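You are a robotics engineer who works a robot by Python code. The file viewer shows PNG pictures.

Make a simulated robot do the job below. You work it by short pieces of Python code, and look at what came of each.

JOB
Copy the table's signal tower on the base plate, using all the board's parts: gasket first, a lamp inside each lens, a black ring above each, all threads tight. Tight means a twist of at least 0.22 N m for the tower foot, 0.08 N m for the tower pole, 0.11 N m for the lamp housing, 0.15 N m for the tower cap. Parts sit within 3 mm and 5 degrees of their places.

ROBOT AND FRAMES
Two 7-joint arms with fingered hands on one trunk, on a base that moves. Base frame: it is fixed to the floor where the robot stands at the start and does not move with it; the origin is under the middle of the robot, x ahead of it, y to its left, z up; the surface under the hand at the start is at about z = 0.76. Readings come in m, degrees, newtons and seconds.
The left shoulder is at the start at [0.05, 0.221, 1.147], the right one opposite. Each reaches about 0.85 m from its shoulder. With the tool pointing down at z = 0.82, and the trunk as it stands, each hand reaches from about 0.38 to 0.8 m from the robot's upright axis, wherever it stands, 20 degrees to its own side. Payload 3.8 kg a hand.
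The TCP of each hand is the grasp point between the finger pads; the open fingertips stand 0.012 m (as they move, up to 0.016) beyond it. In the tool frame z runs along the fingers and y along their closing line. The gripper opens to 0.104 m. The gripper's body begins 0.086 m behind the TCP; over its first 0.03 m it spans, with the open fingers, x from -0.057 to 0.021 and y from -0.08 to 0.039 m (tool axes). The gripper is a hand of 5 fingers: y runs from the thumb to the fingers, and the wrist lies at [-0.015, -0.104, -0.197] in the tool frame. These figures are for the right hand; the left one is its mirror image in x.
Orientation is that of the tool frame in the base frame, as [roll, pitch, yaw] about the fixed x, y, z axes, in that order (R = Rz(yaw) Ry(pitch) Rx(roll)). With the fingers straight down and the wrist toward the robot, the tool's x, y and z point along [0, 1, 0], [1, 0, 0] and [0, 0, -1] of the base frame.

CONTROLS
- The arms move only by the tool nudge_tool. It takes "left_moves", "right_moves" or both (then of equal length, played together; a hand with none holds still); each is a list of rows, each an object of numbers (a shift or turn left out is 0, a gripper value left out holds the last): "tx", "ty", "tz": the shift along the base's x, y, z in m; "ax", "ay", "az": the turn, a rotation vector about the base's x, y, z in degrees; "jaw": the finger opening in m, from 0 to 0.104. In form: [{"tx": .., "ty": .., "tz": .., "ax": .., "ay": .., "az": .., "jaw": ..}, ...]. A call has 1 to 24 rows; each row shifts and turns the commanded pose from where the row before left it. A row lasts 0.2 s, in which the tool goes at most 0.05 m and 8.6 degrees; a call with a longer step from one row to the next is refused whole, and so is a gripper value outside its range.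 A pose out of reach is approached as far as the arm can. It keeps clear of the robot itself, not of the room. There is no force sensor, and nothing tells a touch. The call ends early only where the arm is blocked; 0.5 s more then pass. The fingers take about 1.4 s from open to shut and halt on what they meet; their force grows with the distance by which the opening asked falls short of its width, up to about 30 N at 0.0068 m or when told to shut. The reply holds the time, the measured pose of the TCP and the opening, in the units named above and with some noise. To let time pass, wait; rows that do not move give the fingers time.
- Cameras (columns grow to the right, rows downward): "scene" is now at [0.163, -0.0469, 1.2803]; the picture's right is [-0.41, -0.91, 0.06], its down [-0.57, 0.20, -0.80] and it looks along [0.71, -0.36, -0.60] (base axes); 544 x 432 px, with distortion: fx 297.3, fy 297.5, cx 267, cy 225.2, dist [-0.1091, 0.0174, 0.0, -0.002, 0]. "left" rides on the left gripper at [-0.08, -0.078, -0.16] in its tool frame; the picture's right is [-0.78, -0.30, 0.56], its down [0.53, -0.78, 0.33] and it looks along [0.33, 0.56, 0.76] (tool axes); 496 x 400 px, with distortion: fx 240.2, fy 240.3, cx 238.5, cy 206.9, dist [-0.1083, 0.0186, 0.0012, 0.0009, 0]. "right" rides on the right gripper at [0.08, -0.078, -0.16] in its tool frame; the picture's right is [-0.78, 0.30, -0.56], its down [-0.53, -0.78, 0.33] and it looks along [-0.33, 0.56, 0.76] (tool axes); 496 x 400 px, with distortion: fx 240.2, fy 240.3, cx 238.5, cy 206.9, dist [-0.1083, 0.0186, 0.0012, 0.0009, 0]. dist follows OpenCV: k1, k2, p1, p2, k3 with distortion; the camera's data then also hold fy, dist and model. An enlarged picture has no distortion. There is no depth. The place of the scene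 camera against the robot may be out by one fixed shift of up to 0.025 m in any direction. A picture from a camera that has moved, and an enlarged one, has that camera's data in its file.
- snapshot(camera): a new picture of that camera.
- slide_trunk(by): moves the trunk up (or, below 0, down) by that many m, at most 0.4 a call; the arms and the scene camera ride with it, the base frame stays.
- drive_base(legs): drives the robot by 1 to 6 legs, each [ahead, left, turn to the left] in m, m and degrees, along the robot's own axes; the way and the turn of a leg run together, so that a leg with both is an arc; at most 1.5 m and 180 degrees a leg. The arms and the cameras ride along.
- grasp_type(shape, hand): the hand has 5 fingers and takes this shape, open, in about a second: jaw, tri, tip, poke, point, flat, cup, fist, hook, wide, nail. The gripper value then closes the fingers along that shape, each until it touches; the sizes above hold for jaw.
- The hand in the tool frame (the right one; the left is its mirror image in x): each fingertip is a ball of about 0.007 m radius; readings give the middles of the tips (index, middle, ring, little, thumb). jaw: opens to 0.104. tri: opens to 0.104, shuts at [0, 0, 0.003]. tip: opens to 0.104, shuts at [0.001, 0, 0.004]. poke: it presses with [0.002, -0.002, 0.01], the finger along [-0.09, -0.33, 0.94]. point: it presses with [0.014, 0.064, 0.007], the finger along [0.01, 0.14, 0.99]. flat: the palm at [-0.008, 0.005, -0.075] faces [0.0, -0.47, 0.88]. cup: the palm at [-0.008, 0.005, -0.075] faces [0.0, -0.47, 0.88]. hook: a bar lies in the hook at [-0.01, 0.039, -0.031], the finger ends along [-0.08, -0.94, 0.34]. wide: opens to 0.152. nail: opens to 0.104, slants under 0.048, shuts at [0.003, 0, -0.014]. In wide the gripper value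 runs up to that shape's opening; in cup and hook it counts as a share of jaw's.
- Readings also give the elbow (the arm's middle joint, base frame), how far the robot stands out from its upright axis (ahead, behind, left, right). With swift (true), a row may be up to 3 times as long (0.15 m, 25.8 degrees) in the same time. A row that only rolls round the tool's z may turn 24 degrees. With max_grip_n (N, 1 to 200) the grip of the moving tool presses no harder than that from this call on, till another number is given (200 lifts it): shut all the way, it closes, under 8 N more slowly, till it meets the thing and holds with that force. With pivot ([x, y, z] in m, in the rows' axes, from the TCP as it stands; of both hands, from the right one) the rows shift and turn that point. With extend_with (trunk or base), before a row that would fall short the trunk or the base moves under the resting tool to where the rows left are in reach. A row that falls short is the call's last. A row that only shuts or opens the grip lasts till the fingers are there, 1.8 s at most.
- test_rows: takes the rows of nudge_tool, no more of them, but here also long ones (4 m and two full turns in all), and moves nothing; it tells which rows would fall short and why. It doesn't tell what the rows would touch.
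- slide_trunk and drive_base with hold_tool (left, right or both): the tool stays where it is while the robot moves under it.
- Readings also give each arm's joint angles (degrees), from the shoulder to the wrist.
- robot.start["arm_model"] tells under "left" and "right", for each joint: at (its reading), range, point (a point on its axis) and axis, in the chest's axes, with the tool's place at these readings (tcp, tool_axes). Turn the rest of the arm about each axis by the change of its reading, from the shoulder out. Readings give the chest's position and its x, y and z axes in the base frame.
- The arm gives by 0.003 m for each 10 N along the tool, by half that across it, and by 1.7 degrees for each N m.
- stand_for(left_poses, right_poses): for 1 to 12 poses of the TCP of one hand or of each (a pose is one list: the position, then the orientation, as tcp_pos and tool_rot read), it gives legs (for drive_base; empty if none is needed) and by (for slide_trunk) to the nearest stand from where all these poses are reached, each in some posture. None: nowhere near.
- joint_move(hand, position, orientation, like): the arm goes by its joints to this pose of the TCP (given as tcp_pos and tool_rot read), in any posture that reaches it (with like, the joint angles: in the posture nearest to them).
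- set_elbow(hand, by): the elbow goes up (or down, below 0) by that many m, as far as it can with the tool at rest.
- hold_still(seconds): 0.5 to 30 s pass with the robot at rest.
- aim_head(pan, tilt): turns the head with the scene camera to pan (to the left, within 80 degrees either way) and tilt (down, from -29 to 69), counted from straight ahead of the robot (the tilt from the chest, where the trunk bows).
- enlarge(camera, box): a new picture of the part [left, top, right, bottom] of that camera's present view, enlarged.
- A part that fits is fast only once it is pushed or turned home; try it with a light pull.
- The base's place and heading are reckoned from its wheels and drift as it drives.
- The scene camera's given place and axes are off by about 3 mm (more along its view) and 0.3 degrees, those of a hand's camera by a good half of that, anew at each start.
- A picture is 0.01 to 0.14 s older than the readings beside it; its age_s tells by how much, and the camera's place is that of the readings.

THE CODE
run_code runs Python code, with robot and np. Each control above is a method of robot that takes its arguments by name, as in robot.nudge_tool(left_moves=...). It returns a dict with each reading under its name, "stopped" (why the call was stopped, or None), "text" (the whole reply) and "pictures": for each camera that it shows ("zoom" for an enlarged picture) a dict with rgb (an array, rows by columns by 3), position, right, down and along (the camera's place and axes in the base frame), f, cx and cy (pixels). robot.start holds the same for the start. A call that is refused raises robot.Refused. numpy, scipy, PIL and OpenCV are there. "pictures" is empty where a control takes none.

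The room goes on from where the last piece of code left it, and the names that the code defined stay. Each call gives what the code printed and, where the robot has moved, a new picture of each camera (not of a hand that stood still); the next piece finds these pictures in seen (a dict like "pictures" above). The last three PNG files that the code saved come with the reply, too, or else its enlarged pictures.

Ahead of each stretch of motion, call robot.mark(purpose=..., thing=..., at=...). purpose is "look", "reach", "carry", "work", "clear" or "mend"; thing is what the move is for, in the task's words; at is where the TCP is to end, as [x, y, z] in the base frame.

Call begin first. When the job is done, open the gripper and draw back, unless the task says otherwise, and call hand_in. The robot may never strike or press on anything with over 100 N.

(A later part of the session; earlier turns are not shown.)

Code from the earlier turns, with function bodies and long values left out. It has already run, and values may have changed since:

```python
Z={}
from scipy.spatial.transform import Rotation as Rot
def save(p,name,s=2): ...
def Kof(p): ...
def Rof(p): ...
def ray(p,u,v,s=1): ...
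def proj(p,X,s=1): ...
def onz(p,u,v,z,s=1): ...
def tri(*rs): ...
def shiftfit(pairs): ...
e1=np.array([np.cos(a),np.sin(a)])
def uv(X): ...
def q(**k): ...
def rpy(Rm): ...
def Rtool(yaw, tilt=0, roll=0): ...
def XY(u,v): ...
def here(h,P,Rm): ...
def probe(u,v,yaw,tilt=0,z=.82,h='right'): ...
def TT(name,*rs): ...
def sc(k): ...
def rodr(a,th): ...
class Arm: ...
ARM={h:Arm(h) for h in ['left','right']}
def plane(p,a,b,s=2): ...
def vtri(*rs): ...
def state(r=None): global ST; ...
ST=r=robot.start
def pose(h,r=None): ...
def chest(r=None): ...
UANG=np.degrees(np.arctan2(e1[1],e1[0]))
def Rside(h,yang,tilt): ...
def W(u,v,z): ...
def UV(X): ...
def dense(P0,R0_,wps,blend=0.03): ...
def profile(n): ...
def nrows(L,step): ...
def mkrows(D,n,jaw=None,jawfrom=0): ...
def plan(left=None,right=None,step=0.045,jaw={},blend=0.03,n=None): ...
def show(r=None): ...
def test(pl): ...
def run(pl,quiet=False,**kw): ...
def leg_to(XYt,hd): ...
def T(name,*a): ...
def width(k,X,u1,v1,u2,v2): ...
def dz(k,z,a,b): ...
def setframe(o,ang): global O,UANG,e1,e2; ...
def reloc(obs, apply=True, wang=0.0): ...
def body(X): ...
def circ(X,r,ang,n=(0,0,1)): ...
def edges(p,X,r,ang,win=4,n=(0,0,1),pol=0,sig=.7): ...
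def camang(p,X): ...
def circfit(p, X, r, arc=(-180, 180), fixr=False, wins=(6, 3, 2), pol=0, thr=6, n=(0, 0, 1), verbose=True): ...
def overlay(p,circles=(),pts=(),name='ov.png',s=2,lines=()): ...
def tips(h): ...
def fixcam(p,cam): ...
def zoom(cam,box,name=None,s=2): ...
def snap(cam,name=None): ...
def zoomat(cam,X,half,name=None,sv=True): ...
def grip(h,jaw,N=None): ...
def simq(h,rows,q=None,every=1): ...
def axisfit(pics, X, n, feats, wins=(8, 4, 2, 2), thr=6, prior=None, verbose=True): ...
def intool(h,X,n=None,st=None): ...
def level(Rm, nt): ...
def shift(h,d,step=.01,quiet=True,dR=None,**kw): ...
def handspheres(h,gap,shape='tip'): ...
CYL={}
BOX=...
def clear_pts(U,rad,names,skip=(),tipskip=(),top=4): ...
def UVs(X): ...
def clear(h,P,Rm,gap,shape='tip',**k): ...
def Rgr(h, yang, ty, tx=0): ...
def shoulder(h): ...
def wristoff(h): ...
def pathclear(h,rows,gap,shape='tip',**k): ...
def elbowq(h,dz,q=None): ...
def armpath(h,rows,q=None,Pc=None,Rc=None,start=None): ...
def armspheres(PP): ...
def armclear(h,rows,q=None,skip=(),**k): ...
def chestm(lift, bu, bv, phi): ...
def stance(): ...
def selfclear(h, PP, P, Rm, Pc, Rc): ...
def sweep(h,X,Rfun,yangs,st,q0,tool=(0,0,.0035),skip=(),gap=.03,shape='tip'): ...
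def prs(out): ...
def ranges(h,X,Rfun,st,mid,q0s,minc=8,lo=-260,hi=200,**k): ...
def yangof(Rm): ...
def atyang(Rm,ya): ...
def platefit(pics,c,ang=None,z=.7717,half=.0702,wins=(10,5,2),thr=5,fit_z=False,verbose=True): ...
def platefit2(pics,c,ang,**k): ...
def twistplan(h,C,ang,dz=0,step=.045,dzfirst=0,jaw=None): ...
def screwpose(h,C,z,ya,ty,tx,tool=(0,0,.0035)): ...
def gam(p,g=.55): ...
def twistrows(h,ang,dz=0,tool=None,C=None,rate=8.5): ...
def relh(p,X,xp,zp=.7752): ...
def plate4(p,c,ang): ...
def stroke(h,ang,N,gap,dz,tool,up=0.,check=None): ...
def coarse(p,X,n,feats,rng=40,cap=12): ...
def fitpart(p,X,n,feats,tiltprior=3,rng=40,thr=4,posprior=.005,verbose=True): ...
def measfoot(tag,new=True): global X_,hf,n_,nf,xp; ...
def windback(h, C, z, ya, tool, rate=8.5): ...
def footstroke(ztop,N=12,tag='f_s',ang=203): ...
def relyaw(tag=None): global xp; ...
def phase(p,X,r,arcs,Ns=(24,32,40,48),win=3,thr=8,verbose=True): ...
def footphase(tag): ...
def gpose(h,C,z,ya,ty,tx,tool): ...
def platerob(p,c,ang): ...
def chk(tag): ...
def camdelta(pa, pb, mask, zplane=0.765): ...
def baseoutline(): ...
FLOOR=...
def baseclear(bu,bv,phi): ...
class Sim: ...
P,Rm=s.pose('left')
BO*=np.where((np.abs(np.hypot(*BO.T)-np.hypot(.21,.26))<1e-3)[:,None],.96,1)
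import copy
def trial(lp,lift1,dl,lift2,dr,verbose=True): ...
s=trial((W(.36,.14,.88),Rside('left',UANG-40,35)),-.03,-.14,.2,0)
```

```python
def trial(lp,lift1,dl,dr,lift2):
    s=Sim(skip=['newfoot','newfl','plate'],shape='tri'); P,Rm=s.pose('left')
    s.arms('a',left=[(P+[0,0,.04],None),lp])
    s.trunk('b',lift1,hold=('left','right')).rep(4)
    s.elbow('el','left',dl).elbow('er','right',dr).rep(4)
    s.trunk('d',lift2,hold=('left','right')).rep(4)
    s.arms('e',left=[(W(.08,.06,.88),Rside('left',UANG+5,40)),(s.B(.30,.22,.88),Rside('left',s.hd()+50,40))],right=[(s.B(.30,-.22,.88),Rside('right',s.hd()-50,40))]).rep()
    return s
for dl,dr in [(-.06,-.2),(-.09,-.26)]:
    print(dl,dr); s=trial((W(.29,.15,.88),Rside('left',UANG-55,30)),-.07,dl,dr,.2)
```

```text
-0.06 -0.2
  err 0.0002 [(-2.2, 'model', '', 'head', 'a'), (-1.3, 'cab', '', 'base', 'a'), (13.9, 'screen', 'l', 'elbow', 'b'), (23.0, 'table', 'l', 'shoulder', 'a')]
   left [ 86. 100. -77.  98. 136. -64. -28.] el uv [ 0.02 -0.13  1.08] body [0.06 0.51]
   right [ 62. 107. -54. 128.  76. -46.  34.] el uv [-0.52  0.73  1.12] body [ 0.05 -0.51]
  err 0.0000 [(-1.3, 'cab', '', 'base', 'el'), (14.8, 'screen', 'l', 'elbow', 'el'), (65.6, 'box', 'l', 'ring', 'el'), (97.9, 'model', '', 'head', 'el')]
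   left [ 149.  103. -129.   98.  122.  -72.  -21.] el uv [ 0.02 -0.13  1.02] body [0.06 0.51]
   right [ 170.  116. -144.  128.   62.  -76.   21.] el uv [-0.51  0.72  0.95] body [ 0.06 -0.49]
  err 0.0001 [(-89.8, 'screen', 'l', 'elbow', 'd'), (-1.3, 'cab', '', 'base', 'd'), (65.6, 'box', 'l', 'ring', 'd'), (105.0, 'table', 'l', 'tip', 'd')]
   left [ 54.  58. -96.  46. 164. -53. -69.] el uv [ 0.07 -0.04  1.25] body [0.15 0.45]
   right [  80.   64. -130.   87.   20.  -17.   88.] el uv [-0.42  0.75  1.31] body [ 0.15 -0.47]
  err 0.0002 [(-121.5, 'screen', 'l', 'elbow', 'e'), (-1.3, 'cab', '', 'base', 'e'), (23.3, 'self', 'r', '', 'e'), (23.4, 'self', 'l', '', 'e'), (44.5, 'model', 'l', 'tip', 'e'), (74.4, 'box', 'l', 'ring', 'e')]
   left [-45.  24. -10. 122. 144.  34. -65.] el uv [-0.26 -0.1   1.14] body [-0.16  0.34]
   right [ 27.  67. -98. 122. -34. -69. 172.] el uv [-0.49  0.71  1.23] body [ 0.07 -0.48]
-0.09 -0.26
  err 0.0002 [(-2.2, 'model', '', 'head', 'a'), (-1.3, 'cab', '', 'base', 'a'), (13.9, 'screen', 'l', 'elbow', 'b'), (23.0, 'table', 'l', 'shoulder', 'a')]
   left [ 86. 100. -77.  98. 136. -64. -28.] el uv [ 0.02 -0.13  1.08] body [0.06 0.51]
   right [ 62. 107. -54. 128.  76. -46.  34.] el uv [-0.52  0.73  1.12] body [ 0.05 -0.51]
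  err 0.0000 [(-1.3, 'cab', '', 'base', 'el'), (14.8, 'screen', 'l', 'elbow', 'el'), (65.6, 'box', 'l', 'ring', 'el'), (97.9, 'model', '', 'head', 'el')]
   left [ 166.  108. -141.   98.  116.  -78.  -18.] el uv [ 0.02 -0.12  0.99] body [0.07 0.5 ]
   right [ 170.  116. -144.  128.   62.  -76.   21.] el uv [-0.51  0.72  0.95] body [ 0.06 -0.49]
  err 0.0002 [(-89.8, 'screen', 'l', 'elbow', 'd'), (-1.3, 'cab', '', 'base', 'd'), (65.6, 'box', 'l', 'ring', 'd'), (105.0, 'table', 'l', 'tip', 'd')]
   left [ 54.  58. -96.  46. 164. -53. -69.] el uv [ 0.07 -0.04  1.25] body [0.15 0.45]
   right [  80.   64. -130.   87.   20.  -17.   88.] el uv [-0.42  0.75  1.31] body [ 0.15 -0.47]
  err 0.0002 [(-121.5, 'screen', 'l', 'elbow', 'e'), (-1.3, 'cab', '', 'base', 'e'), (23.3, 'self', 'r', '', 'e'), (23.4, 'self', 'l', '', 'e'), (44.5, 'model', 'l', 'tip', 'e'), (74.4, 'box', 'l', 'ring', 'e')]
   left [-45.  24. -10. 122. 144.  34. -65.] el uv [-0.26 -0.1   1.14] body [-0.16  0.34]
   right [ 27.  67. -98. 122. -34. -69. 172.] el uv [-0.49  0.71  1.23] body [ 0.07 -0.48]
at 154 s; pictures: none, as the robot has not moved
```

```python
def trial(lp,lift1,dl,dr,lift2):
    s=Sim(skip=['newfoot','newfl','plate'],shape='tri'); P,Rm=s.pose('left')
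    s.arms('a',left=[(P+[0,0,.04],None),(W(.28,.15,.88),Rside('left',UANG-75,20)),lp],right=[(s.B(.56,-.40,.87),Rside('right',s.hd()-35,30))]).rep(4)
    s.trunk('b',lift1,hold=('left','right')).rep(4)
    s.elbow('el','left',dl).elbow('er','right',dr).rep(4)
    s.arms('c',left=[(W(.22,.10,.88),Rside('left',UANG+15,40))],right=[(s.B(.47,-.28,.87),Rside('right',s.hd()-45,40))]).rep(4)
    s.trunk('d',lift2,hold=('left','right')).rep(4)
    s.arms('e',left=[(W(.08,.08,.88),Rside('left',UANG+15,40)),(s.B(.30,.22,.88),Rside('left',s.hd()+50,40))],right=[(s.B(.30,-.22,.88),Rside('right',s.hd()-50,40))]).rep()
    return s
for dl,dr in [(-.10,-.2)]:
    print(dl,dr); s=trial((W(.39,.13,.89),Rside('left',UANG-10,30)),-.07,dl,dr,.2)
```

```text
-0.1 -0.2
  err 0.0002 [(-2.2, 'model', '', 'head', 'a'), (-1.3, 'cab', '', 'base', 'a'), (23.0, 'table', 'l', 'shoulder', 'a'), (27.3, 'turn', '', 'head', 'a')]
   left [ 95. 113. -41. 102. 118. -67.  28.] el uv [ 0.03 -0.11  0.93] body [0.08 0.5 ]
   right [ 73. 118. -24. 118. 104. -53.  63.] el uv [-0.48  0.73  0.98] body [ 0.09 -0.48]
  err 0.0001 [(-1.3, 'cab', '', 'base', 'b'), (3.8, 'screen', 'l', 'elbow', 'b'), (5.2, 'model', '', 'head', 'b'), (49.3, 'table', 'l', 'shoulder', 'b')]
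   left [ 81. 103. -72. 102. 109. -39.  23.] el uv [ 0.01 -0.14  1.09] body [0.05 0.51]
   right [ 47.  96. -40. 114.  67. -39.  79.] el uv [-0.49  0.76  1.09] body [ 0.1  -0.51]
  err 0.0000 [(-1.3, 'cab', '', 'base', 'el'), (5.0, 'screen', 'l', 'elbow', 'el'), (54.8, 'box', 'l', 'tip', 'el'), (80.4, 'turn', 'r', 'tip', 'er')]
   left [ 160.  109. -134.  102.   89.  -58.   27.] el uv [ 0.01 -0.13  0.99] body [0.06 0.5 ]
   right [ 161.   98. -147.  114.   63.  -49.   72.] el uv [-0.49  0.75  1.03] body [ 0.09 -0.51]
  err 0.0126 [(-1.3, 'cab', '', 'base', 'c'), (56.3, 'box', 'l', 'tip', 'c'), (79.4, 'turn', 'r', 'tip', 'c'), (84.0, 'screen', 'l', 'wr', 'c')]
   left [ 115.  147. -104.  144.   75.  -40.   59.] el uv [-0.21 -0.15  1.02] body [-0.14  0.4 ]
   right [ 155.  112. -147.  144.   35.  -61.  105.] el uv [-0.53  0.72  0.98] body [ 0.04 -0.5 ]
  err 0.0385 [(-113.4, 'screen', 'l', 'elbow', 'd'), (-1.3, 'cab', '', 'base', 'd'), (88.4, 'turn', 'r', 'tip', 'd'), (98.2, 'table', 'r', 'tip', 'd')]
   left [  90.   90. -147.  109.  -27.  -28.  172.] el uv [-0.01 -0.15  1.33] body [0.03 0.51]
   right [  57.   60. -110.   94.  -18.  -39.  172.] el uv [-0.42  0.74  1.25] body [ 0.15 -0.46]
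  err 0.0449 [(-122.4, 'screen', 'l', 'elbow', 'e'), (-1.3, 'cab', '', 'base', 'e'), (23.3, 'self', 'r', '', 'e'), (23.4, 'self', 'l', '', 'e'), (44.5, 'model', 'l', 'tip', 'e'), (86.3, 'turn', 'l', 'tip', 'e')]
   left [ -6.  65. -62. 122. -38. -62. 161.] el uv [-0.05 -0.13  1.21] body [0.01 0.47]
   right [ 27.  67. -98. 122. -34. -69. 172.] el uv [-0.49  0.71  1.23] body [ 0.07 -0.48]
at 154 s; pictures: none, as the robot has not moved
```

```python
def trial(lp,lift1,dl,dr,lift2):
    s=Sim(skip=['newfoot','newfl','plate'],shape='tri'); P,Rm=s.pose('left')
    s.arms('a',left=[(P+[0,0,.04],None),(W(.30,.15,.89),Rside('left',UANG-70,20)),lp],right=[(s.B(.52,-.32,.87),Rside('right',s.hd()-30,25))]).rep(4)
    s.trunk('b',lift1,hold=('left','right')).rep(4)
    s.elbow('el','left',dl).rep(4)
    s.arms('c',left=[(W(.23,.10,.88),Rside('left',UANG+25,40))]).rep(4)
    s.trunk('d',lift2,hold=('left','right')).rep(4)
    s.elbow('er','right',dr).rep(4)
    s.arms('e',left=[(W(.08,.08,.88),Rside('left',UANG+20,40)),(s.B(.30,.22,.88),Rside('left',s.hd()+50,40))],right=[(s.B(.30,-.22,.88),Rside('right',s.hd()-50,40))]).rep()
    return s
for dl,dr in [(-.11,-.06)]:
    print(dl,dr); s=trial((W(.48,.13,.89),Rside('left',UANG+15,35)),-.08,dl,dr,.2)
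```

```text
-0.11 -0.06
  err 0.0002 [(-2.2, 'model', '', 'head', 'a'), (-1.3, 'cab', '', 'base', 'a'), (23.0, 'table', 'l', 'shoulder', 'a'), (27.3, 'turn', '', 'head', 'a')]
   left [ 91. 101. -36.  97.  91. -65.  59.] el uv [ 0.08 -0.1   0.91] body [0.13 0.51]
   right [ 72. 123. -16. 130. 106. -56.  70.] el uv [-0.48  0.71  1.  ] body [ 0.08 -0.47]
  err 0.0001 [(-1.3, 'cab', '', 'base', 'b'), (4.7, 'model', '', 'head', 'b'), (31.5, 'screen', 'l', 'elbow', 'b'), (47.6, 'table', 'l', 'shoulder', 'b')]
   left [ 75.  94. -61.  95.  79. -39.  66.] el uv [ 0.05 -0.12  1.06] body [0.1  0.51]
   right [ 36. 101. -26. 129.  61. -46.  89.] el uv [-0.48  0.76  1.1 ] body [ 0.1  -0.51]
  err 0.0000 [(-1.3, 'cab', '', 'base', 'el'), (31.8, 'screen', 'l', 'elbow', 'el'), (53.0, 'box', 'l', 'tip', 'el'), (65.6, 'turn', 'r', 'index', 'el')]
   left [ 167.   97. -147.   95.   74.  -45.   64.] el uv [ 0.05 -0.11  1.02] body [0.1  0.51]
   right [ 36. 101. -26. 129.  61. -46.  89.] el uv [-0.48  0.76  1.1 ] body [ 0.1  -0.51]
  err 0.0254 [(-1.3, 'cab', '', 'base', 'c'), (53.5, 'box', 'l', 'tip', 'c'), (65.6, 'turn', 'r', 'index', 'c'), (87.2, 'model', '', 'head', 'c')]
   left [ 130.  147. -107.  144.   66.  -54.   69.] el uv [-0.19 -0.14  0.95] body [-0.12  0.4 ]
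   right [ 36. 101. -26. 129.  61. -46.  89.] el uv [-0.48  0.76  1.1 ] body [ 0.1  -0.51]
  err 0.0895 [(-22.0, 'screen', 'l', 'fore', 'd'), (-1.3, 'cab', '', 'base', 'd'), (65.6, 'turn', 'r', 'index', 'd'), (97.1, 'table', 'r', 'tip', 'd')]
   left [ 139.  147. -147.  105.   63.  -37.   38.] el uv [-0.2  -0.13  1.16] body [-0.13  0.39]
   right [ 19.  52. -45.  83.  24. -31.  81.] el uv [-0.45  0.69  1.18] body [ 0.09 -0.44]
  err 0.0000 [(-22.0, 'screen', 'l', 'fore', 'er'), (-1.3, 'cab', '', 'base', 'er'), (65.6, 'turn', 'r', 'index', 'er'), (97.1, 'table', 'r', 'tip', 'er')]
   left [ 139.  147. -147.  105.   63.  -37.   38.] el uv [-0.2  -0.13  1.16] body [-0.13  0.39]
   right [  6.  36. -17.  83.  26. -38.  54.] el uv [-0.45  0.63  1.12] body [ 0.06 -0.39]
  err 0.1730 [(-48.2, 'screen', 'l', 'fore', 'e'), (-1.3, 'cab', '', 'base', 'e'), (15.3, 'self', 'r', '', 'e'), (74.3, 'turn', 'r', 'index', 'e'), (99.4, 'table', 'r', 'tip', 'e'), (112.0, 'benchtop', 'r', 'elbow', 'e')]
   left [ 101.  147. -147.  140.   41.  -20.   66.] el uv [-0.28 -0.18  1.29] body [-0.22  0.39]
   right [-47.   3.   0. 122. -19. -25.  81.] el uv [-0.58  0.38  1.13] body [-0.18 -0.24]
at 154 s; pictures: none, as the robot has not moved
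```

```python
for lp,dl in [((W(.53,.17,.90),Rside('left',UANG+30,35)),-.11),((W(.50,.15,.90),Rside('left',UANG+5,30)),-.11)]:
    print(dl); s=trial(lp,-.08,dl,-.06,.2)
```

```text
-0.11
  err 0.0002 [(-2.2, 'model', '', 'head', 'a'), (-1.3, 'cab', '', 'base', 'a'), (23.0, 'table', 'l', 'shoulder', 'a'), (27.3, 'turn', '', 'head', 'a')]
   left [101.  80. -35.  92.  62. -83.  77.] el uv [ 0.16 -0.04  0.86] body [0.23 0.51]
   right [ 72. 123. -16. 130. 106. -56.  70.] el uv [-0.48  0.71  1.  ] body [ 0.08 -0.47]
  err 0.0001 [(-1.3, 'cab', '', 'base', 'b'), (4.7, 'model', '', 'head', 'b'), (47.6, 'table', 'l', 'shoulder', 'b'), (51.2, 'turn', '', 'head', 'b')]
   left [ 74.  78. -53.  88.  54. -55.  89.] el uv [ 0.11 -0.07  1.02] body [0.17 0.5 ]
   right [ 36. 101. -26. 129.  61. -46.  89.] el uv [-0.48  0.76  1.1 ] body [ 0.1  -0.51]
  err 0.0000 [(-1.3, 'cab', '', 'base', 'el'), (53.4, 'box', 'l', 'tip', 'el'), (65.6, 'turn', 'r', 'index', 'el'), (70.6, 'screen', 'l', 'elbow', 'el')]
   left [ 45.  54.  -1.  88.  35. -72.  71.] el uv [ 0.11 -0.02  0.92] body [0.2  0.46]
   right [ 36. 101. -26. 129.  61. -46.  89.] el uv [-0.48  0.76  1.1 ] body [ 0.1  -0.51]
  err 0.0255 [(-1.3, 'cab', '', 'base', 'c'), (48.2, 'box', 'l', 'tip', 'c'), (54.2, 'table', 'l', 'elbow', 'c'), (65.6, 'turn', 'r', 'index', 'c')]
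   left [-22.  23.  64. 144.  59. -75.  56.] el uv [-0.16 -0.07  0.84] body [-0.06  0.36]
   right [ 36. 101. -26. 129.  61. -46.  89.] el uv [-0.48  0.76  1.1 ] body [ 0.1  -0.51]
  err 0.0001 [(-1.3, 'cab', '', 'base', 'd'), (53.7, 'screen', 'l', 'elbow', 'd'), (65.6, 'turn', 'r', 'index', 'd'), (67.3, 'self', 'l', '', 'd')]
   left [-25.  12.  28. 100.  40. -35.  33.] el uv [-0.22 -0.03  1.09] body [-0.09  0.3 ]
   right [ 19.  52. -45.  83.  24. -31.  81.] el uv [-0.45  0.69  1.18] body [ 0.09 -0.44]
  err 0.0000 [(-1.3, 'cab', '', 'base', 'er'), (53.7, 'screen', 'l', 'elbow', 'er'), (65.6, 'turn', 'r', 'index', 'er'), (68.0, 'self', 'l', '', 'er')]
   left [-25.  12.  28. 100.  40. -35.  33.] el uv [-0.22 -0.03  1.09] body [-0.09  0.3 ]
   right [  6.  36. -17.  83.  26. -38.  54.] el uv [-0.45  0.63  1.12] body [ 0.06 -0.39]
  err 0.0002 [(-69.7, 'self', 'l', '', 'e'), (-1.3, 'cab', '', 'base', 'e'), (15.5, 'self', 'r', '', 'e'), (44.6, 'model', 'l', 'tip', 'e'), (62.9, 'screen', 'l', 'elbow', 'e'), (74.9, 'turn', 'r', 'index', 'e')]
   left [-44. -23.  12. 122.  18. -25.  22.] el uv [-0.38  0.09  1.14] body [-0.16  0.11]
   right [-47.   3.   0. 122. -19. -25.  81.] el uv [-0.58  0.38  1.13] body [-0.18 -0.24]
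-0.11
  err 0.0002 [(-2.2, 'model', '', 'head', 'a'), (-1.3, 'cab', '', 'base', 'a'), (23.0, 'table', 'l', 'shoulder', 'a'), (27.3, 'turn', '', 'head', 'a')]
   left [104.  85. -36.  86.  84. -79.  45.] el uv [ 0.14 -0.06  0.87] body [0.2  0.51]
   right [ 72. 123. -16. 130. 106. -56.  70.] el uv [-0.48  0.71  1.  ] body [ 0.08 -0.47]
  err 0.0001 [(-1.3, 'cab', '', 'base', 'b'), (4.7, 'model', '', 'head', 'b'), (47.6, 'table', 'l', 'shoulder', 'b'), (51.2, 'screen', 'l', 'elbow', 'b')]
   left [ 78.  84. -58.  84.  86. -48.  46.] el uv [ 0.09 -0.09  1.04] body [0.14 0.51]
   right [ 36. 101. -26. 129.  61. -46.  89.] el uv [-0.48  0.76  1.1 ] body [ 0.1  -0.51]
  err 0.0000 [(-1.3, 'cab', '', 'base', 'el'), (51.7, 'screen', 'l', 'elbow', 'el'), (56.4, 'box', 'l', 'tip', 'el'), (65.6, 'turn', 'r', 'index', 'el')]
   left [ 41.  60.   6.  84.  60. -70.  38.] el uv [ 0.1  -0.04  0.93] body [0.18 0.47]
   right [ 36. 101. -26. 129.  61. -46.  89.] el uv [-0.48  0.76  1.1 ] body [ 0.1  -0.51]
  err 0.0255 [(-1.3, 'cab', '', 'base', 'c'), (50.8, 'table', 'l', 'elbow', 'c'), (55.0, 'box', 'l', 'tip', 'c'), (65.6, 'turn', 'r', 'index', 'c')]
   left [-17.  21.  63. 144.  57. -79.  54.] el uv [-0.16 -0.05  0.82] body [-0.05  0.35]
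   right [ 36. 101. -26. 129.  61. -46.  89.] el uv [-0.48  0.76  1.1 ] body [ 0.1  -0.51]
  err 0.0001 [(-1.3, 'cab', '', 'base', 'd'), (50.0, 'self', 'l', '', 'd'), (65.6, 'turn', 'r', 'index', 'd'), (68.8, 'screen', 'l', 'elbow', 'd')]
   left [-23.   8.  31. 100.  41. -37.  28.] el uv [-0.22 -0.01  1.08] body [-0.08  0.28]
   right [ 19.  52. -45.  83.  24. -31.  81.] el uv [-0.45  0.69  1.18] body [ 0.09 -0.44]
  err 0.0000 [(-1.3, 'cab', '', 'base', 'er'), (50.9, 'self', 'l', '', 'er'), (65.6, 'turn', 'r', 'index', 'er'), (68.8, 'screen', 'l', 'elbow', 'er')]
   left [-23.   8.  31. 100.  41. -37.  28.] el uv [-0.22 -0.01  1.08] body [-0.08  0.28]
   right [  6.  36. -17.  83.  26. -38.  54.] el uv [-0.45  0.63  1.12] body [ 0.06 -0.39]
  err 0.0002 [(-69.7, 'self', 'l', '', 'e'), (-1.3, 'cab', '', 'base', 'e'), (15.5, 'self', 'r', '', 'e'), (44.6, 'model', 'l', 'tip', 'e'), (72.5, 'screen', 'l', 'fore', 'e'), (74.9, 'turn', 'r', 'index', 'e')]
   left [-44. -23.  12. 122.  18. -25.  22.] el uv [-0.38  0.09  1.14] body [-0.16  0.11]
   right [-47.   3.  -0. 122. -19. -25.  81.] el uv [-0.58  0.38  1.13] body [-0.18 -0.24]
at 154 s; pictures: none, as the robot has not moved
```

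```python
def Bd(x,y,z):
    b=ST['robot x, y, heading']; return np.r_[np.array(b[:2])+Rot.from_euler('z',b[2],degrees=True).apply([x,y,0])[:2],z]
def HD(): return ST['robot x, y, heading'][2]
def lift(): return .231-ST['trunk travel left (down, up)'][1]
def trunk(to,hold=None,quiet=False):
    kw={'hold_tool':hold} if hold else {}
    r=robot.slide_trunk(by=round(float(to-lift()),3),**kw); state(r)
    if not quiet: show()
    return r
def elbow(h,by):
    r=robot.set_elbow(hand=h,by=by); state(r); print(h,r[h+'_joint angles'],UV(r[h+'_elbow']),r['stopped']); return r
def go(step=.045,blend=.05,jaw={},quiet=False,**wps):
    pl=plan(**wps,step=step,blend=blend,jaw=jaw); t=test(pl)
    if 'fall short' in t or not t.startswith('every'): print('TEST:',t[:600]); return None
    return run(pl,quiet=quiet)
robot.mark(purpose='clear',thing='tower foot',at=list(W(.53,.17,.90)))
P,Rm=pose('left')
r=go(left=[(P+[0,0,.045],None),(W(.30,.15,.89),Rside('left',UANG-70,20)),(W(.53,.17,.90),Rside('left',UANG+30,35))],right=[(Bd(.52,-.32,.87),Rside('right',HD()-30,25))],step=.049)
if r and not r['stopped']:
    s=Sim(skip=['newfoot','newfl','plate'],shape='tri'); s.trunk('b',-.08,hold=('left','right')).rep(4)
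    if ST['left_joint angles'][1]<86: trunk(-.08,'both')
```

```text
left uvz [0.53   0.1703 0.9002] rot [-179.5, 34.7, 86.9] gap 0.0402 q [98.7, 79.0, -33.0, 92.8, 61.1, -83.2, 77.6] elbow [ 0.1559 -0.0447  0.8658]
right uvz [-0.023   0.8154  0.8658] rot [-179.9, -24.7, -5.4] gap 0.1037 q [71.5, 121.8, -17.3, 130.7, 103.8, -55.7, 70.5] elbow [-0.4795  0.7145  1.0003]
t 159.3 base uv [-0.3005  0.2695] hd -65.2 chest [0.1256, 0.0125, 0.8896] pitch 30.8 trunk [0.002, 0.458] out [0.689, 0.362, 0.588, 0.552] stopped None
  err 0.0001 [(-1.3, 'cab', '', 'base', 'b'), (4.7, 'model', '', 'head', 'b'), (44.0, 'box', 'l', 'tip', 'b'), (47.6, 'table', 'l', 'shoulder', 'b')]
   left [ 72.  77. -50.  88.  53. -56.  89.] el uv [ 0.11 -0.07  1.02] body [0.17 0.5 ]
   right [ 37.  99. -28. 128.  60. -47.  88.] el uv [-0.48  0.76  1.09] body [ 0.1  -0.51]
left uvz [0.5302 0.1709 0.9024] rot [-179.7, 34.5, 86.7] gap 0.0402 q [76.8, 77.1, -56.6, 87.2, 54.4, -55.7, 89.5] elbow [ 0.1041 -0.0705  1.0269]
right uvz [-0.0234  0.8143  0.8686] rot [-179.8, -24.7, -5.3] gap 0.1037 q [34.3, 97.9, -25.2, 127.5, 60.7, -48.3, 87.2] elbow [-0.4832  0.7555  1.0902]
t 162.1 base uv [-0.3004  0.2694] hd -65.2 chest [0.0947, 0.0806, 1.0646] pitch 14.7 trunk [-0.145, 0.311] out [0.688, 0.362, 0.588, 0.583] stopped None
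at 162 s; pictures: scene, right, left
```

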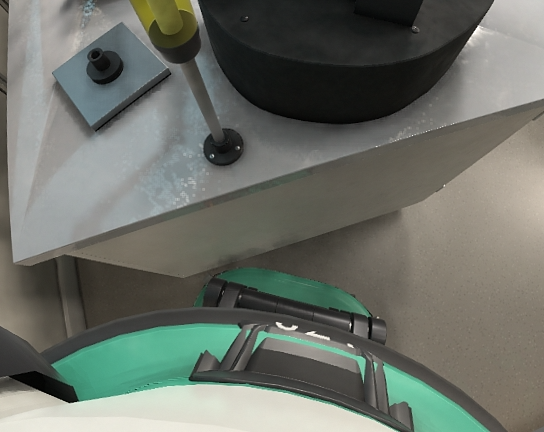

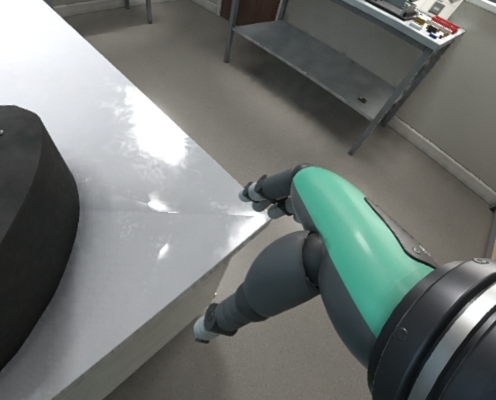

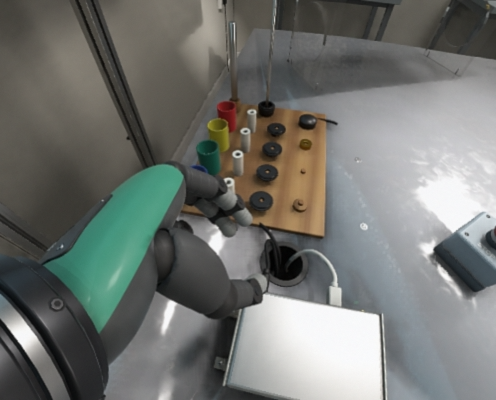

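```python
TRK=[(-.224,31.0),(-.08,14.7),(0,8.1)]
def chestm(lift_,bu,bv,phi):
    xs,ys=zip(*sorted(TRK+([] if max(t[0] for t in TRK)>.1 else [(.231,0)]))); p=np.radians(np.interp(lift_,xs,ys)); hd=UANG-phi; Rz=Rot.from_euler('z',hd,degrees=True).as_matrix()
    return W(bu,bv,0)+Rz@np.array([-.0304+.289*np.sin(p),0,1.1516-.289*np.cos(np.radians(8.1))+lift_+.289*np.cos(p)]),Rz@Rot.from_euler('y',p).as_matrix()
def stance(): b=ST['robot x, y, heading']; return (lift(),*uv(b[:2]),(UANG-b[2]+180)%360-180)
print(chestm(*stance())[0],chest()[0])
robot.mark(purpose='reach',thing='tower pole',at=list(W(.9126,.0685,.92)))
elbow('left',-.08)
s=Sim(skip=['newfoot','newfl','plate'],shape='tri'); s.arms('c',left=[(W(.27,.11,.88),Rside('left',UANG+25,40))]).rep(4); s.trunk('d',.2,hold=('left','right')).rep(4)
s.elbow('er','right',-.06); s.arms('e',left=[(W(.12,.10,.88),Rside('left',UANG+20,40)),(s.B(.31,.26,.88),Rside('left',s.hd()+55,40))],right=[(s.B(.31,-.25,.88),Rside('right',s.hd()-55,40))]).rep()
```

```text
[0.0915 0.0809 1.065 ] [0.0947 0.0806 1.0646]
left [47.5, 61.4, -11.7, 86.9, 41.0, -67.6, 77.0] [ 0.103  -0.0401  0.9473] None
  err 0.0001 [(-1.3, 'cab', '', 'base', 'c'), (46.6, 'box', 'l', 'tip', 'c'), (67.2, 'turn', 'r', 'index', 'c'), (91.1, 'table', 'r', 'tip', 'c')]
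   left [-24.  31.  57. 143.  49. -71.  68.] el uv [-0.14 -0.09  0.86] body [-0.05  0.39]
   right [ 34.  97. -25. 127.  60. -48.  87.] el uv [-0.48  0.76  1.09] body [ 0.1  -0.51]
  err 0.0000 [(-1.3, 'cab', '', 'base', 'd'), (25.2, 'screen', 'l', 'elbow', 'd'), (67.2, 'turn', 'r', 'index', 'd'), (91.1, 'table', 'r', 'tip', 'd')]
   left [-24.  19.  20. 100.  24. -30.  55.] el uv [-0.19 -0.05  1.09] body [-0.08  0.33]
   right [ 20.  52. -45.  83.  24. -31.  81.] el uv [-0.45  0.69  1.18] body [ 0.1  -0.44]
  err 0.0000 [(-55.5, 'self', 'l', '', 'e'), (-1.3, 'cab', '', 'base', 'er'), (9.0, 'self', 'r', '', 'e'), (25.2, 'screen', 'l', 'elbow', 'er'), (67.2, 'turn', 'r', 'index', 'er'), (71.2, 'model', 'l', 'tip', 'e')]
   left [-43. -13.  12. 122.   4. -24.  48.] el uv [-0.35  0.05  1.13] body [-0.16  0.16]
   right [-45.   2.   3. 122. -20. -26.  84.] el uv [-0.57  0.38  1.13] body [-0.17 -0.23]
at 164 s; pictures: scene
```

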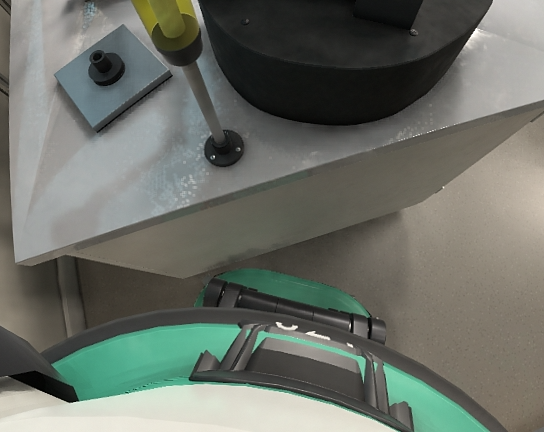

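```python
r=go(left=[(W(.40,.13,.895),Rside('left',UANG+27,38)),(W(.27,.11,.88),Rside('left',UANG+25,40))],quiet=True)
s=Sim(skip=['newfoot','newfl','plate'],shape='tri'); s.trunk('d',.2,hold=('left','right')); w=min(v[0] for k,v in s.worst.items() if k[0]!='cab'); s.rep(4)
if r and not r['stopped'] and w>12:
    r=trunk(.2,'both'); print(body(chest()[0]))
    if not r['stopped']:
        elbow('right',-.05)
        r=go(left=[(W(.13,.10,.88),Rside('left',UANG+20,40)),(Bd(.32,.25,.88),Rside('left',HD()+55,40))],right=[(Bd(.32,-.25,.88),Rside('right',HD()-55,40))])
r=robot.aim_head(pan=-20,tilt=48); state(r)
```

```text
err 0.0000 [(-1.3, 'cab', '', 'base', 'd'), (36.8, 'screen', 'l', 'elbow', 'd'), (66.8, 'turn', 'r', 'index', 'd'), (84.9, 'self', 'l', '', 'd')]
   left [-23.  16.  21.  99.  26. -30.  51.] el uv [-0.2  -0.04  1.09] body [-0.07  0.31]
   right [ 20.  52. -45.  83.  24. -31.  81.] el uv [-0.45  0.69  1.18] body [ 0.1  -0.44]
left uvz [0.2682 0.1111 0.8768] rot [180.0, 39.9, 81.1] gap 0.04 q [-23.2, 16.4, 21.0, 99.0, 25.2, -29.9, 51.4] elbow [-0.1987 -0.038   1.0956]
right uvz [-0.0232  0.8158  0.8681] rot [-179.9, -24.7, -5.3] gap 0.1037 q [19.6, 52.3, -45.7, 83.0, 24.2, -30.7, 80.9] elbow [-0.448   0.6944  1.1796]
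t 171.2 base uv [-0.3005  0.2695] hd -65.2 chest [0.0639, 0.1473, 1.3544] pitch 0.2 trunk [-0.425, 0.031] out [0.586, 0.362, 0.509, 0.514] stopped None
[-0.0289  0.0029  1.3544]
right [8.3, 41.2, -23.2, 83.2, 26.1, -36.2, 60.5] [-0.449   0.6485  1.1339] None
left uvz [0.1026 0.2241 0.8805] rot [179.9, 40.5, 79.7] gap 0.04 q [-42.0, -8.7, 7.8, 120.4, -6.7, -25.0, 61.7] elbow [-0.3446  0.0283  1.1252]
right uvz [-0.1597  0.6506  0.8786] rot [180.0, -40.2, -30.2] gap 0.1037 q [-43.0, 11.8, -1.1, 119.8, -27.0, -30.3, 99.1] elbow [-0.5859  0.4191  1.1271]
t 174.3 base uv [-0.3005  0.2695] hd -65.2 chest [0.0636, 0.1472, 1.3547] pitch 0.2 trunk [-0.425, 0.031] out [0.37, 0.362, 0.328, 0.356] stopped None
at 176 s; pictures: scene, right, left
```

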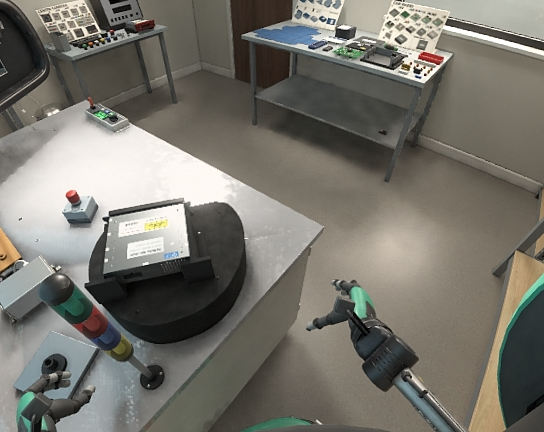

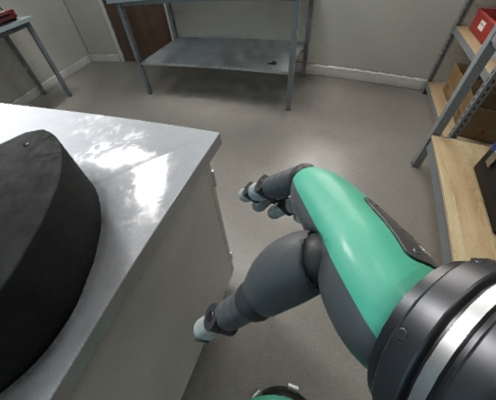

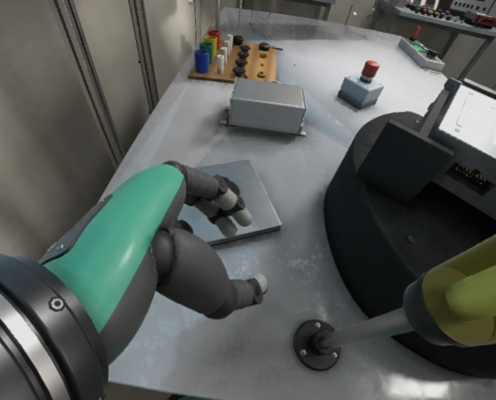

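```python
TRK=[(-.224,31.0),(-.08,14.7),(0,8.1),(.1,2.8),(.2,0.2),(.231,0)]
print(chestm(*stance())[0],chest()[0])
p=snap('scene'); Z['s5']=p
print('bench leg',UV(onz(p,493,275,0,1)),'shelf',[UV(onz(p,*q_,.264,1)) for q_ in [(514,251),(470,430)]],'table corner',UV(onz(p,324,227,.76,1)),'side table legs',UV(onz(p,388,181,0,1)),UV(onz(p,254,124,0,1)))
p=snap('right'); print('R: shelf',[UV(onz(p,*q_,.264,1)) for q_ in [(432,136),(453,260)]],'corner',UV(onz(p,220,133,.76,1)))
s=Sim(skip=['newfoot','newfl','plate'],shape='tri',gap=.06)
s.drive('1',-.385,.11,45).rep(4); s.drive('2',-.35,.2,90).rep(4); s.drive('3',-.35,1.15,90).rep(4); s.drive('4',.05,1.45,0).rep(4); s.drive('5',1.5,1.45,0).rep(4); s.drive('6',1.89,1.1,-90).rep(4)
```

```text
[0.0611 0.1466 1.3545] [0.0638 0.1474 1.3547]
bench leg [-0.7693  1.9212  0.    ] shelf [array([-0.7472,  1.8851,  0.264 ]), array([-0.7609,  0.8707,  0.264 ])] table corner [0.0081 0.9494 0.76  ] side table legs [0.1226 2.3336 0.    ] [1.497  2.3314 0.    ]
R: shelf [array([-0.7548,  1.8636,  0.264 ]), array([-0.7506,  1.1225,  0.264 ])] corner [-0.0046  0.9377  0.76  ]
  err 0.0000 [(-43.1, 'self', 'l', '', '1'), (-1.7, 'screen', 'l', 'shoulder', '1'), (8.5, 'cab', '', 'base', '1'), (48.4, 'self', 'r', '', '1')]
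   left [-42.  -8.   8. 120.  -6. -25.  62.] el uv [-0.37 -0.13  1.12] body [-0.16  0.18]
   right [-43.  12.  -1. 120. -27. -30.  99.] el uv [-0.7   0.19  1.13] body [-0.16 -0.28]
  err 0.0000 [(-43.1, 'self', 'l', '', '2'), (-20.0, 'model', 'l', 'index', '2'), (-3.4, 'screen', 'l', 'shoulder', '2'), (14.4, 'bench', 'r', 'palm', '2')]
   left [-42.  -8.   8. 120.  -6. -25.  62.] el uv [-0.17  0.04  1.12] body [-0.16  0.18]
   right [-43.  12.  -1. 120. -27. -30.  99.] el uv [-0.63  0.04  1.13] body [-0.16 -0.28]
  err 0.0000 [(-43.1, 'self', 'l', '', '3'), (14.4, 'bench', 'r', 'palm', '3'), (48.4, 'self', 'r', '', '3'), (52.0, 'bench', '', 'base', '3')]
   left [-42.  -8.   8. 120.  -6. -25.  62.] el uv [-0.17  0.99  1.12] body [-0.16  0.18]
   right [-43.  12.  -1. 120. -27. -30.  99.] el uv [-0.63  0.99  1.13] body [-0.16 -0.28]
  err 0.0000 [(-43.1, 'self', 'l', '', '4'), (36.9, 'bench', 'r', 'palm', '4'), (48.4, 'self', 'r', '', '4'), (51.3, 'benchtop', 'r', 'elbow', '4')]
   left [-42.  -8.   8. 120.  -6. -25.  62.] el uv [-0.11  1.27  1.12] body [-0.16  0.18]
   right [-43.  12.  -1. 120. -27. -30.  99.] el uv [-0.11  1.73  1.13] body [-0.16 -0.28]
  err 0.0000 [(-43.1, 'self', 'l', '', '5'), (48.4, 'self', 'r', '', '5'), (202.0, 'cab', '', 'base', '5'), (217.2, 'turn', 'l', 'palm', '5')]
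   left [-42.  -8.   8. 120.  -6. -25.  62.] el uv [1.34 1.27 1.12] body [-0.16  0.18]
   right [-43.  12.  -1. 120. -27. -30.  99.] el uv [1.34 1.73 1.13] body [-0.16 -0.28]
  err 0.0000 [(-43.1, 'self', 'l', '', '6'), (15.4, 'audio', 'r', 'ring', '6'), (44.4, 'dash', 'l', 'wrist', '6'), (48.4, 'self', 'r', '', '6')]
   left [-42.  -8.   8. 120.  -6. -25.  62.] el uv [1.71 1.26 1.12] body [-0.16  0.18]
   right [-43.  12.  -1. 120. -27. -30.  99.] el uv [2.17 1.26 1.13] body [-0.16 -0.28]
at 176 s; pictures: none, as the robot has not moved
```

```python
BOX['bench']=((-1.5,-.715),(.38,1.97),(0,.90)); FLOOR['bench']=((-1.5,-.74),(.40,1.96)); FLOOR['side']=((0.05,1.55),(2.3,3)); BOX['side']=((0.0,1.7),(2.28,3),(0,1.1))
def TRV(h,B_,hd,x=.24,y=.235,z=.90): sg=1 if h=='left' else -1; return (B_(x,sg*y,z),Rside(h,hd+sg*50,35))
s=Sim(skip=['newfoot','newfl','plate'],shape='tri',gap=.04)
s.arms('0',left=[TRV('left',s.B,s.hd())],right=[TRV('right',s.B,s.hd())]).rep(4)
s.drive('1',-.385,.2,45).rep(4); s.drive('2',-.375,.3,90).rep(4); s.drive('3',-.36,1.15,90).rep(4); s.drive('4',.05,1.45,0).rep(4); s.drive('5',1.5,1.45,0).rep(4)
pl=plan(left=[TRV('left',Bd,HD())],right=[TRV('right',Bd,HD())],jaw={'right':.04}); print(test(pl)[:200])
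```

```text
err 0.0000 [(-34.5, 'self', 'l', '', '0'), (-1.3, 'cab', '', 'base', '0'), (20.6, 'self', 'r', '', '0'), (59.4, 'benchtop', 'r', 'elbow', '0')]
   left [-59.  -7.   5. 132.  -7. -24.  59.] el uv [-0.39 -0.01  1.18] body [-0.22  0.19]
   right [-60.  13.  -1. 132. -31. -30.  97.] el uv [-0.64  0.4   1.19] body [-0.22 -0.28]
  err 0.0000 [(1.2, 'self', 'l', '', '1'), (13.6, 'cab', '', 'base', '1'), (20.6, 'self', 'r', '', '1'), (25.1, 'benchtop', 'r', 'elbow', '1')]
   left [-59.  -7.   5. 132.  -7. -24.  59.] el uv [-0.41 -0.09  1.18] body [-0.22  0.19]
   right [-60.  13.  -1. 132. -31. -30.  97.] el uv [-0.74  0.25  1.19] body [-0.22 -0.28]
  err 0.0000 [(1.2, 'self', 'l', '', '2'), (20.6, 'self', 'r', '', '2'), (32.6, 'model', 'l', 'middle', '2'), (35.4, 'cab', '', 'base', '2')]
   left [-59.  -7.   5. 132.  -7. -24.  59.] el uv [-0.19  0.08  1.18] body [-0.22  0.19]
   right [-60.  13.  -1. 132. -31. -30.  97.] el uv [-0.66  0.08  1.19] body [-0.22 -0.28]
  err 0.0000 [(1.2, 'self', 'l', '', '3'), (20.6, 'self', 'r', '', '3'), (36.6, 'bench', 'r', 'little', '3'), (43.5, 'benchtop', 'r', 'elbow', '3')]
   left [-59.  -7.   5. 132.  -7. -24.  59.] el uv [-0.17  0.93  1.18] body [-0.22  0.19]
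   right [-60.  13.  -1. 132. -31. -30.  97.] el uv [-0.64  0.93  1.19] body [-0.22 -0.28]
  err 0.0000 [(1.2, 'self', 'l', '', '4'), (20.6, 'self', 'r', '', '4'), (32.7, 'benchtop', 'r', 'elbow', '4'), (63.1, 'bench', 'r', 'little', '4')]
   left [-59.  -7.   5. 132.  -7. -24.  59.] el uv [-0.17  1.26  1.18] body [-0.22  0.19]
   right [-60.  13.  -1. 132. -31. -30.  97.] el uv [-0.17  1.73  1.19] body [-0.22 -0.28]
  err 0.0000 [(1.2, 'self', 'l', '', '5'), (20.6, 'self', 'r', '', '5'), (202.0, 'cab', '', 'base', '5'), (228.3, 'turn', 'l', 'palm', '5')]
   left [-59.  -7.   5. 132.  -7. -24.  59.] el uv [1.28 1.26 1.18] body [-0.22  0.19]
   right [-60.  13.  -1. 132. -31. -30.  97.] el uv [1.28 1.73 1.19] body [-0.22 -0.28]
every row is in reach
left fingertips at the last pose, as now bent (base frame): [[0.413, -0.015, 0.902], [0.417, -0.001, 0.891], [0.396, 0.054, 0.932], [0.399, 0.066, 0.929], [0.363, 0.007, 0.897]]
at 176 s; pictures: scene
```

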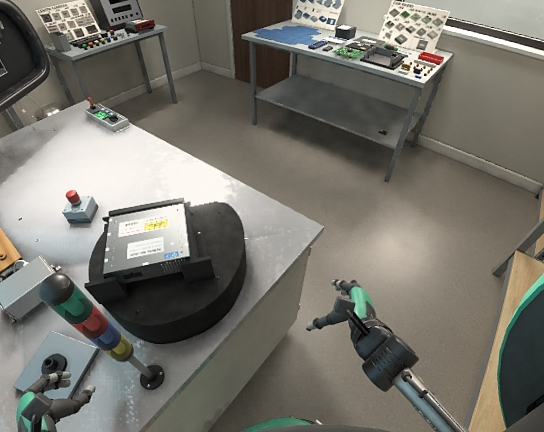

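```python
for q_ in [(965,75),(870,270),(990,110)]:
    o,d=ray(Z['me'],*q_,2)
    print([UV(o+d*(uu-uv(o)[0])/(d[:2]@e1)).round(2) for uu in [-.78,-.9,-1.05,-1.2]])
for q_ in [(245,80),(110,160)]:
    o,d=ray(Z['me'],*q_,2)
    print([UV(o+d*(uu-uv(o)[0])/(d[:2]@e1)).round(2) for uu in [-.78,-.9,-1.05]])
```

```text
[array([-0.78,  0.58,  1.06]), array([-0.9 ,  0.64,  1.07]), array([-1.05,  0.71,  1.08]), array([-1.2 ,  0.77,  1.1 ])]
[array([-0.78,  0.55,  0.93]), array([-0.9 ,  0.6 ,  0.93]), array([-1.05,  0.67,  0.92]), array([-1.2 ,  0.73,  0.92])]
[array([-0.78,  0.55,  1.04]), array([-0.9 ,  0.6 ,  1.05]), array([-1.05,  0.67,  1.06]), array([-1.2 ,  0.73,  1.07])]
[array([-0.78,  1.51,  1.02]), array([-0.9 ,  1.67,  1.03]), array([-1.05,  1.86,  1.03])]
[array([-0.78,  1.88,  0.89]), array([-0.9 ,  2.07,  0.88]), array([-1.05,  2.32,  0.87])]
at 176 s; pictures: none, as the robot has not moved
```

```python
robot.mark(purpose='reach',thing='tower pole',at=list(W(.9126,.0685,.92)))
run(pl,quiet=True)
def legs_for(stops):
    b=list(ST['robot x, y, heading']); L=[]
    for u,v,phi in stops:
        hd=UANG-phi; th=np.radians((hd-b[2]+180)%360-180); d=XY(u,v)-np.array(b[:2]); a_=np.radians(b[2])+th/2
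        k=1 if abs(th)<1e-6 else (th/2)/np.sin(th/2); w=np.array([[np.cos(a_),np.sin(a_)],[-np.sin(a_),np.cos(a_)]])@d*k
        L.append([round(float(w[0]),4),round(float(w[1]),4),round(float(np.degrees(th)),2)]); b=[*XY(u,v),hd]
    return L
def drive(stops,hold=None,quiet=False):
    kw={'hold_tool':hold} if hold else {}
    r=robot.drive_base(legs=legs_for(stops),**kw); state(r); print('stance',np.round(stance(),3),'t',r['time'],r['stopped']); return r
s=Sim(skip=['newfoot','newfl','plate'],shape='tri',gap=.04); s.drive('1',-.385,.2,45); s.drive('2',-.375,.3,90).rep(5)
r=drive([(-.385,.2,45),(-.375,.3,90)])
r=robot.aim_head(pan=0,tilt=50); state(r)
```

```text
err 0.0000 [(13.7, 'cab', '', 'base', '1'), (17.2, 'self', 'l', '', '1'), (21.0, 'self', 'r', '', '1'), (27.6, 'benchtop', 'r', 'elbow', '1'), (32.3, 'screen', 'l', 'elbow', '2')]
   left [-59.   1.   2. 132. -19. -26.  77.] el uv [-0.15  0.07  1.18] body [-0.23  0.23]
   right [-60.  12.  -1. 132. -31. -29.  97.] el uv [-0.66  0.08  1.19] body [-0.22 -0.28]
stance [ 0.2   -0.372  0.301 89.393] t 180.6 None
at 182 s; pictures: scene, right, left
```

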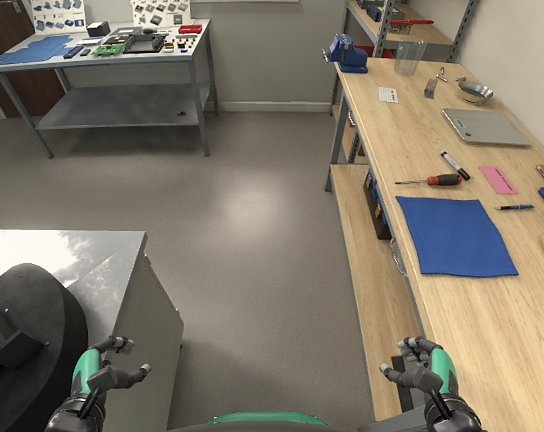

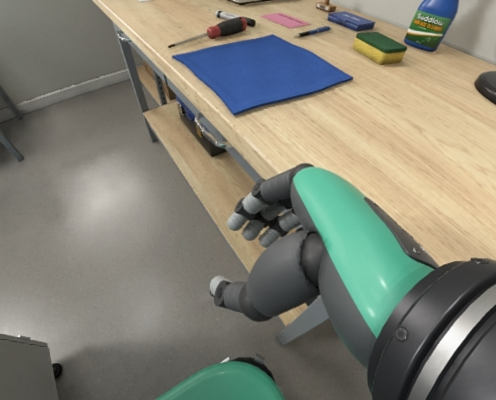

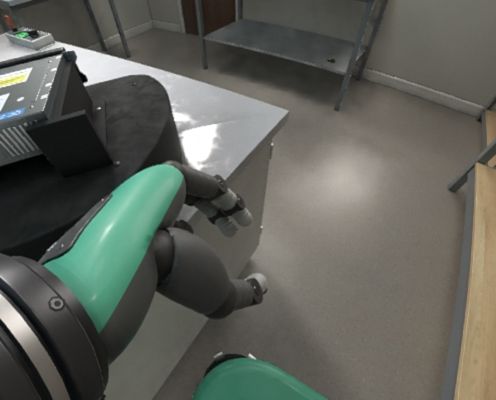

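```python
SSH=np.array([0,0,-.015]); ps=snap('scene'); pr=snap('right'); pl_=snap('left')
print('table corner',UV(onz(ps,146,232,.76,1)),UV(onz(pl_,289,111,.76,1)),'edge',UV(onz(ps,113,335,.76,1)),UV(onz(ps,5,230,.76,1)))
X,e=tri(ray(ps,396,197),ray(pr,173,56)); print('cloth corner',UV(X),e); zb=X[2]
print('bench edge',[UV(onz(ps,*q_,zb,1)) for q_ in [(336,66),(385,205),(428,335)]],[UV(onz(pr,*q_,zb,1)) for q_ in [(100,5),(200,105),(270,170)]])
X,e=tri(ray(ps,396,260),ray(pr,207,137)); print('handle',UV(X),e)
print('vise',[UV(onz(ps,323,53,z,1)) for z in [.92,.96]])
print('bench near leg',UV(onz(pr,281,340,0,1)))
```

```text
table corner [0.0036 0.9356 0.76  ] [0.0017 0.9405 0.76  ] edge [0.0012 0.6211 0.76  ] [0.4872 0.9336 0.76  ]
cloth corner [-0.7198  0.9728  0.8851] [2.9, 2.9]
bench edge [array([-0.6768,  1.8622,  0.8851]), array([-0.6773,  0.9404,  0.8851]), array([-0.6848,  0.589 ,  0.8851])] [array([-0.6863,  1.5752,  0.8851]), array([-0.6879,  0.7789,  0.8851]), array([-0.6952,  0.6161,  0.8851])]
handle [-0.7189  0.8385  0.7736] [0.3, 0.3]
vise [array([-0.6177,  1.9305,  0.92  ]), array([-0.599 ,  1.8148,  0.96  ])]
bench near leg [-0.7721  0.4704  0.    ]
at 182 s; pictures: none, as the robot has not moved
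```

```python
BOX['bench']=((-1.5,-.678),(.42,1.97),(.8,.89)); BOX['vise']=((-.8,-.58),(1.72,1.97),(.85,1.03)); BOX['benchtop']=((-1.5,-.85),(.42,1.97),(.9,1.1)); FLOOR['bench']=((-1.5,-.745),(.44,1.96))
route=[(-.335,.5,90),(-.33,1.15,90),(.05,1.45,0),(1.45,1.45,0)]
s=Sim(skip=['newfoot','newfl','plate'],shape='tri',gap=.04)
for i,w in enumerate(route): s.drive(str(i),*w)
s.rep(6)
r=drive(route)
r=robot.aim_head(pan=55,tilt=42); state(r); p=snap('scene','s6')
```

```text
err 0.0000 [(17.9, 'self', 'l', '', '0'), (21.1, 'self', 'r', '', '0'), (22.3, 'bench', 'r', 'little', '0'), (35.0, 'cab', '', 'base', '1'), (61.7, 'bench', '', 'base', '0'), (76.7, 'model', 'l', 'elbow', '1')]
   left [-59.   1.   2. 132. -19. -26.  77.] el uv [1.22 1.22 1.18] body [-0.23  0.23]
   right [-60.  12.  -1. 132. -31. -29.  97.] el uv [1.23 1.73 1.19] body [-0.22 -0.28]
stance [0.2   1.467 1.444 0.993] t 200.5 None
at 202 s; pictures: scene, right, left, s6.png
```

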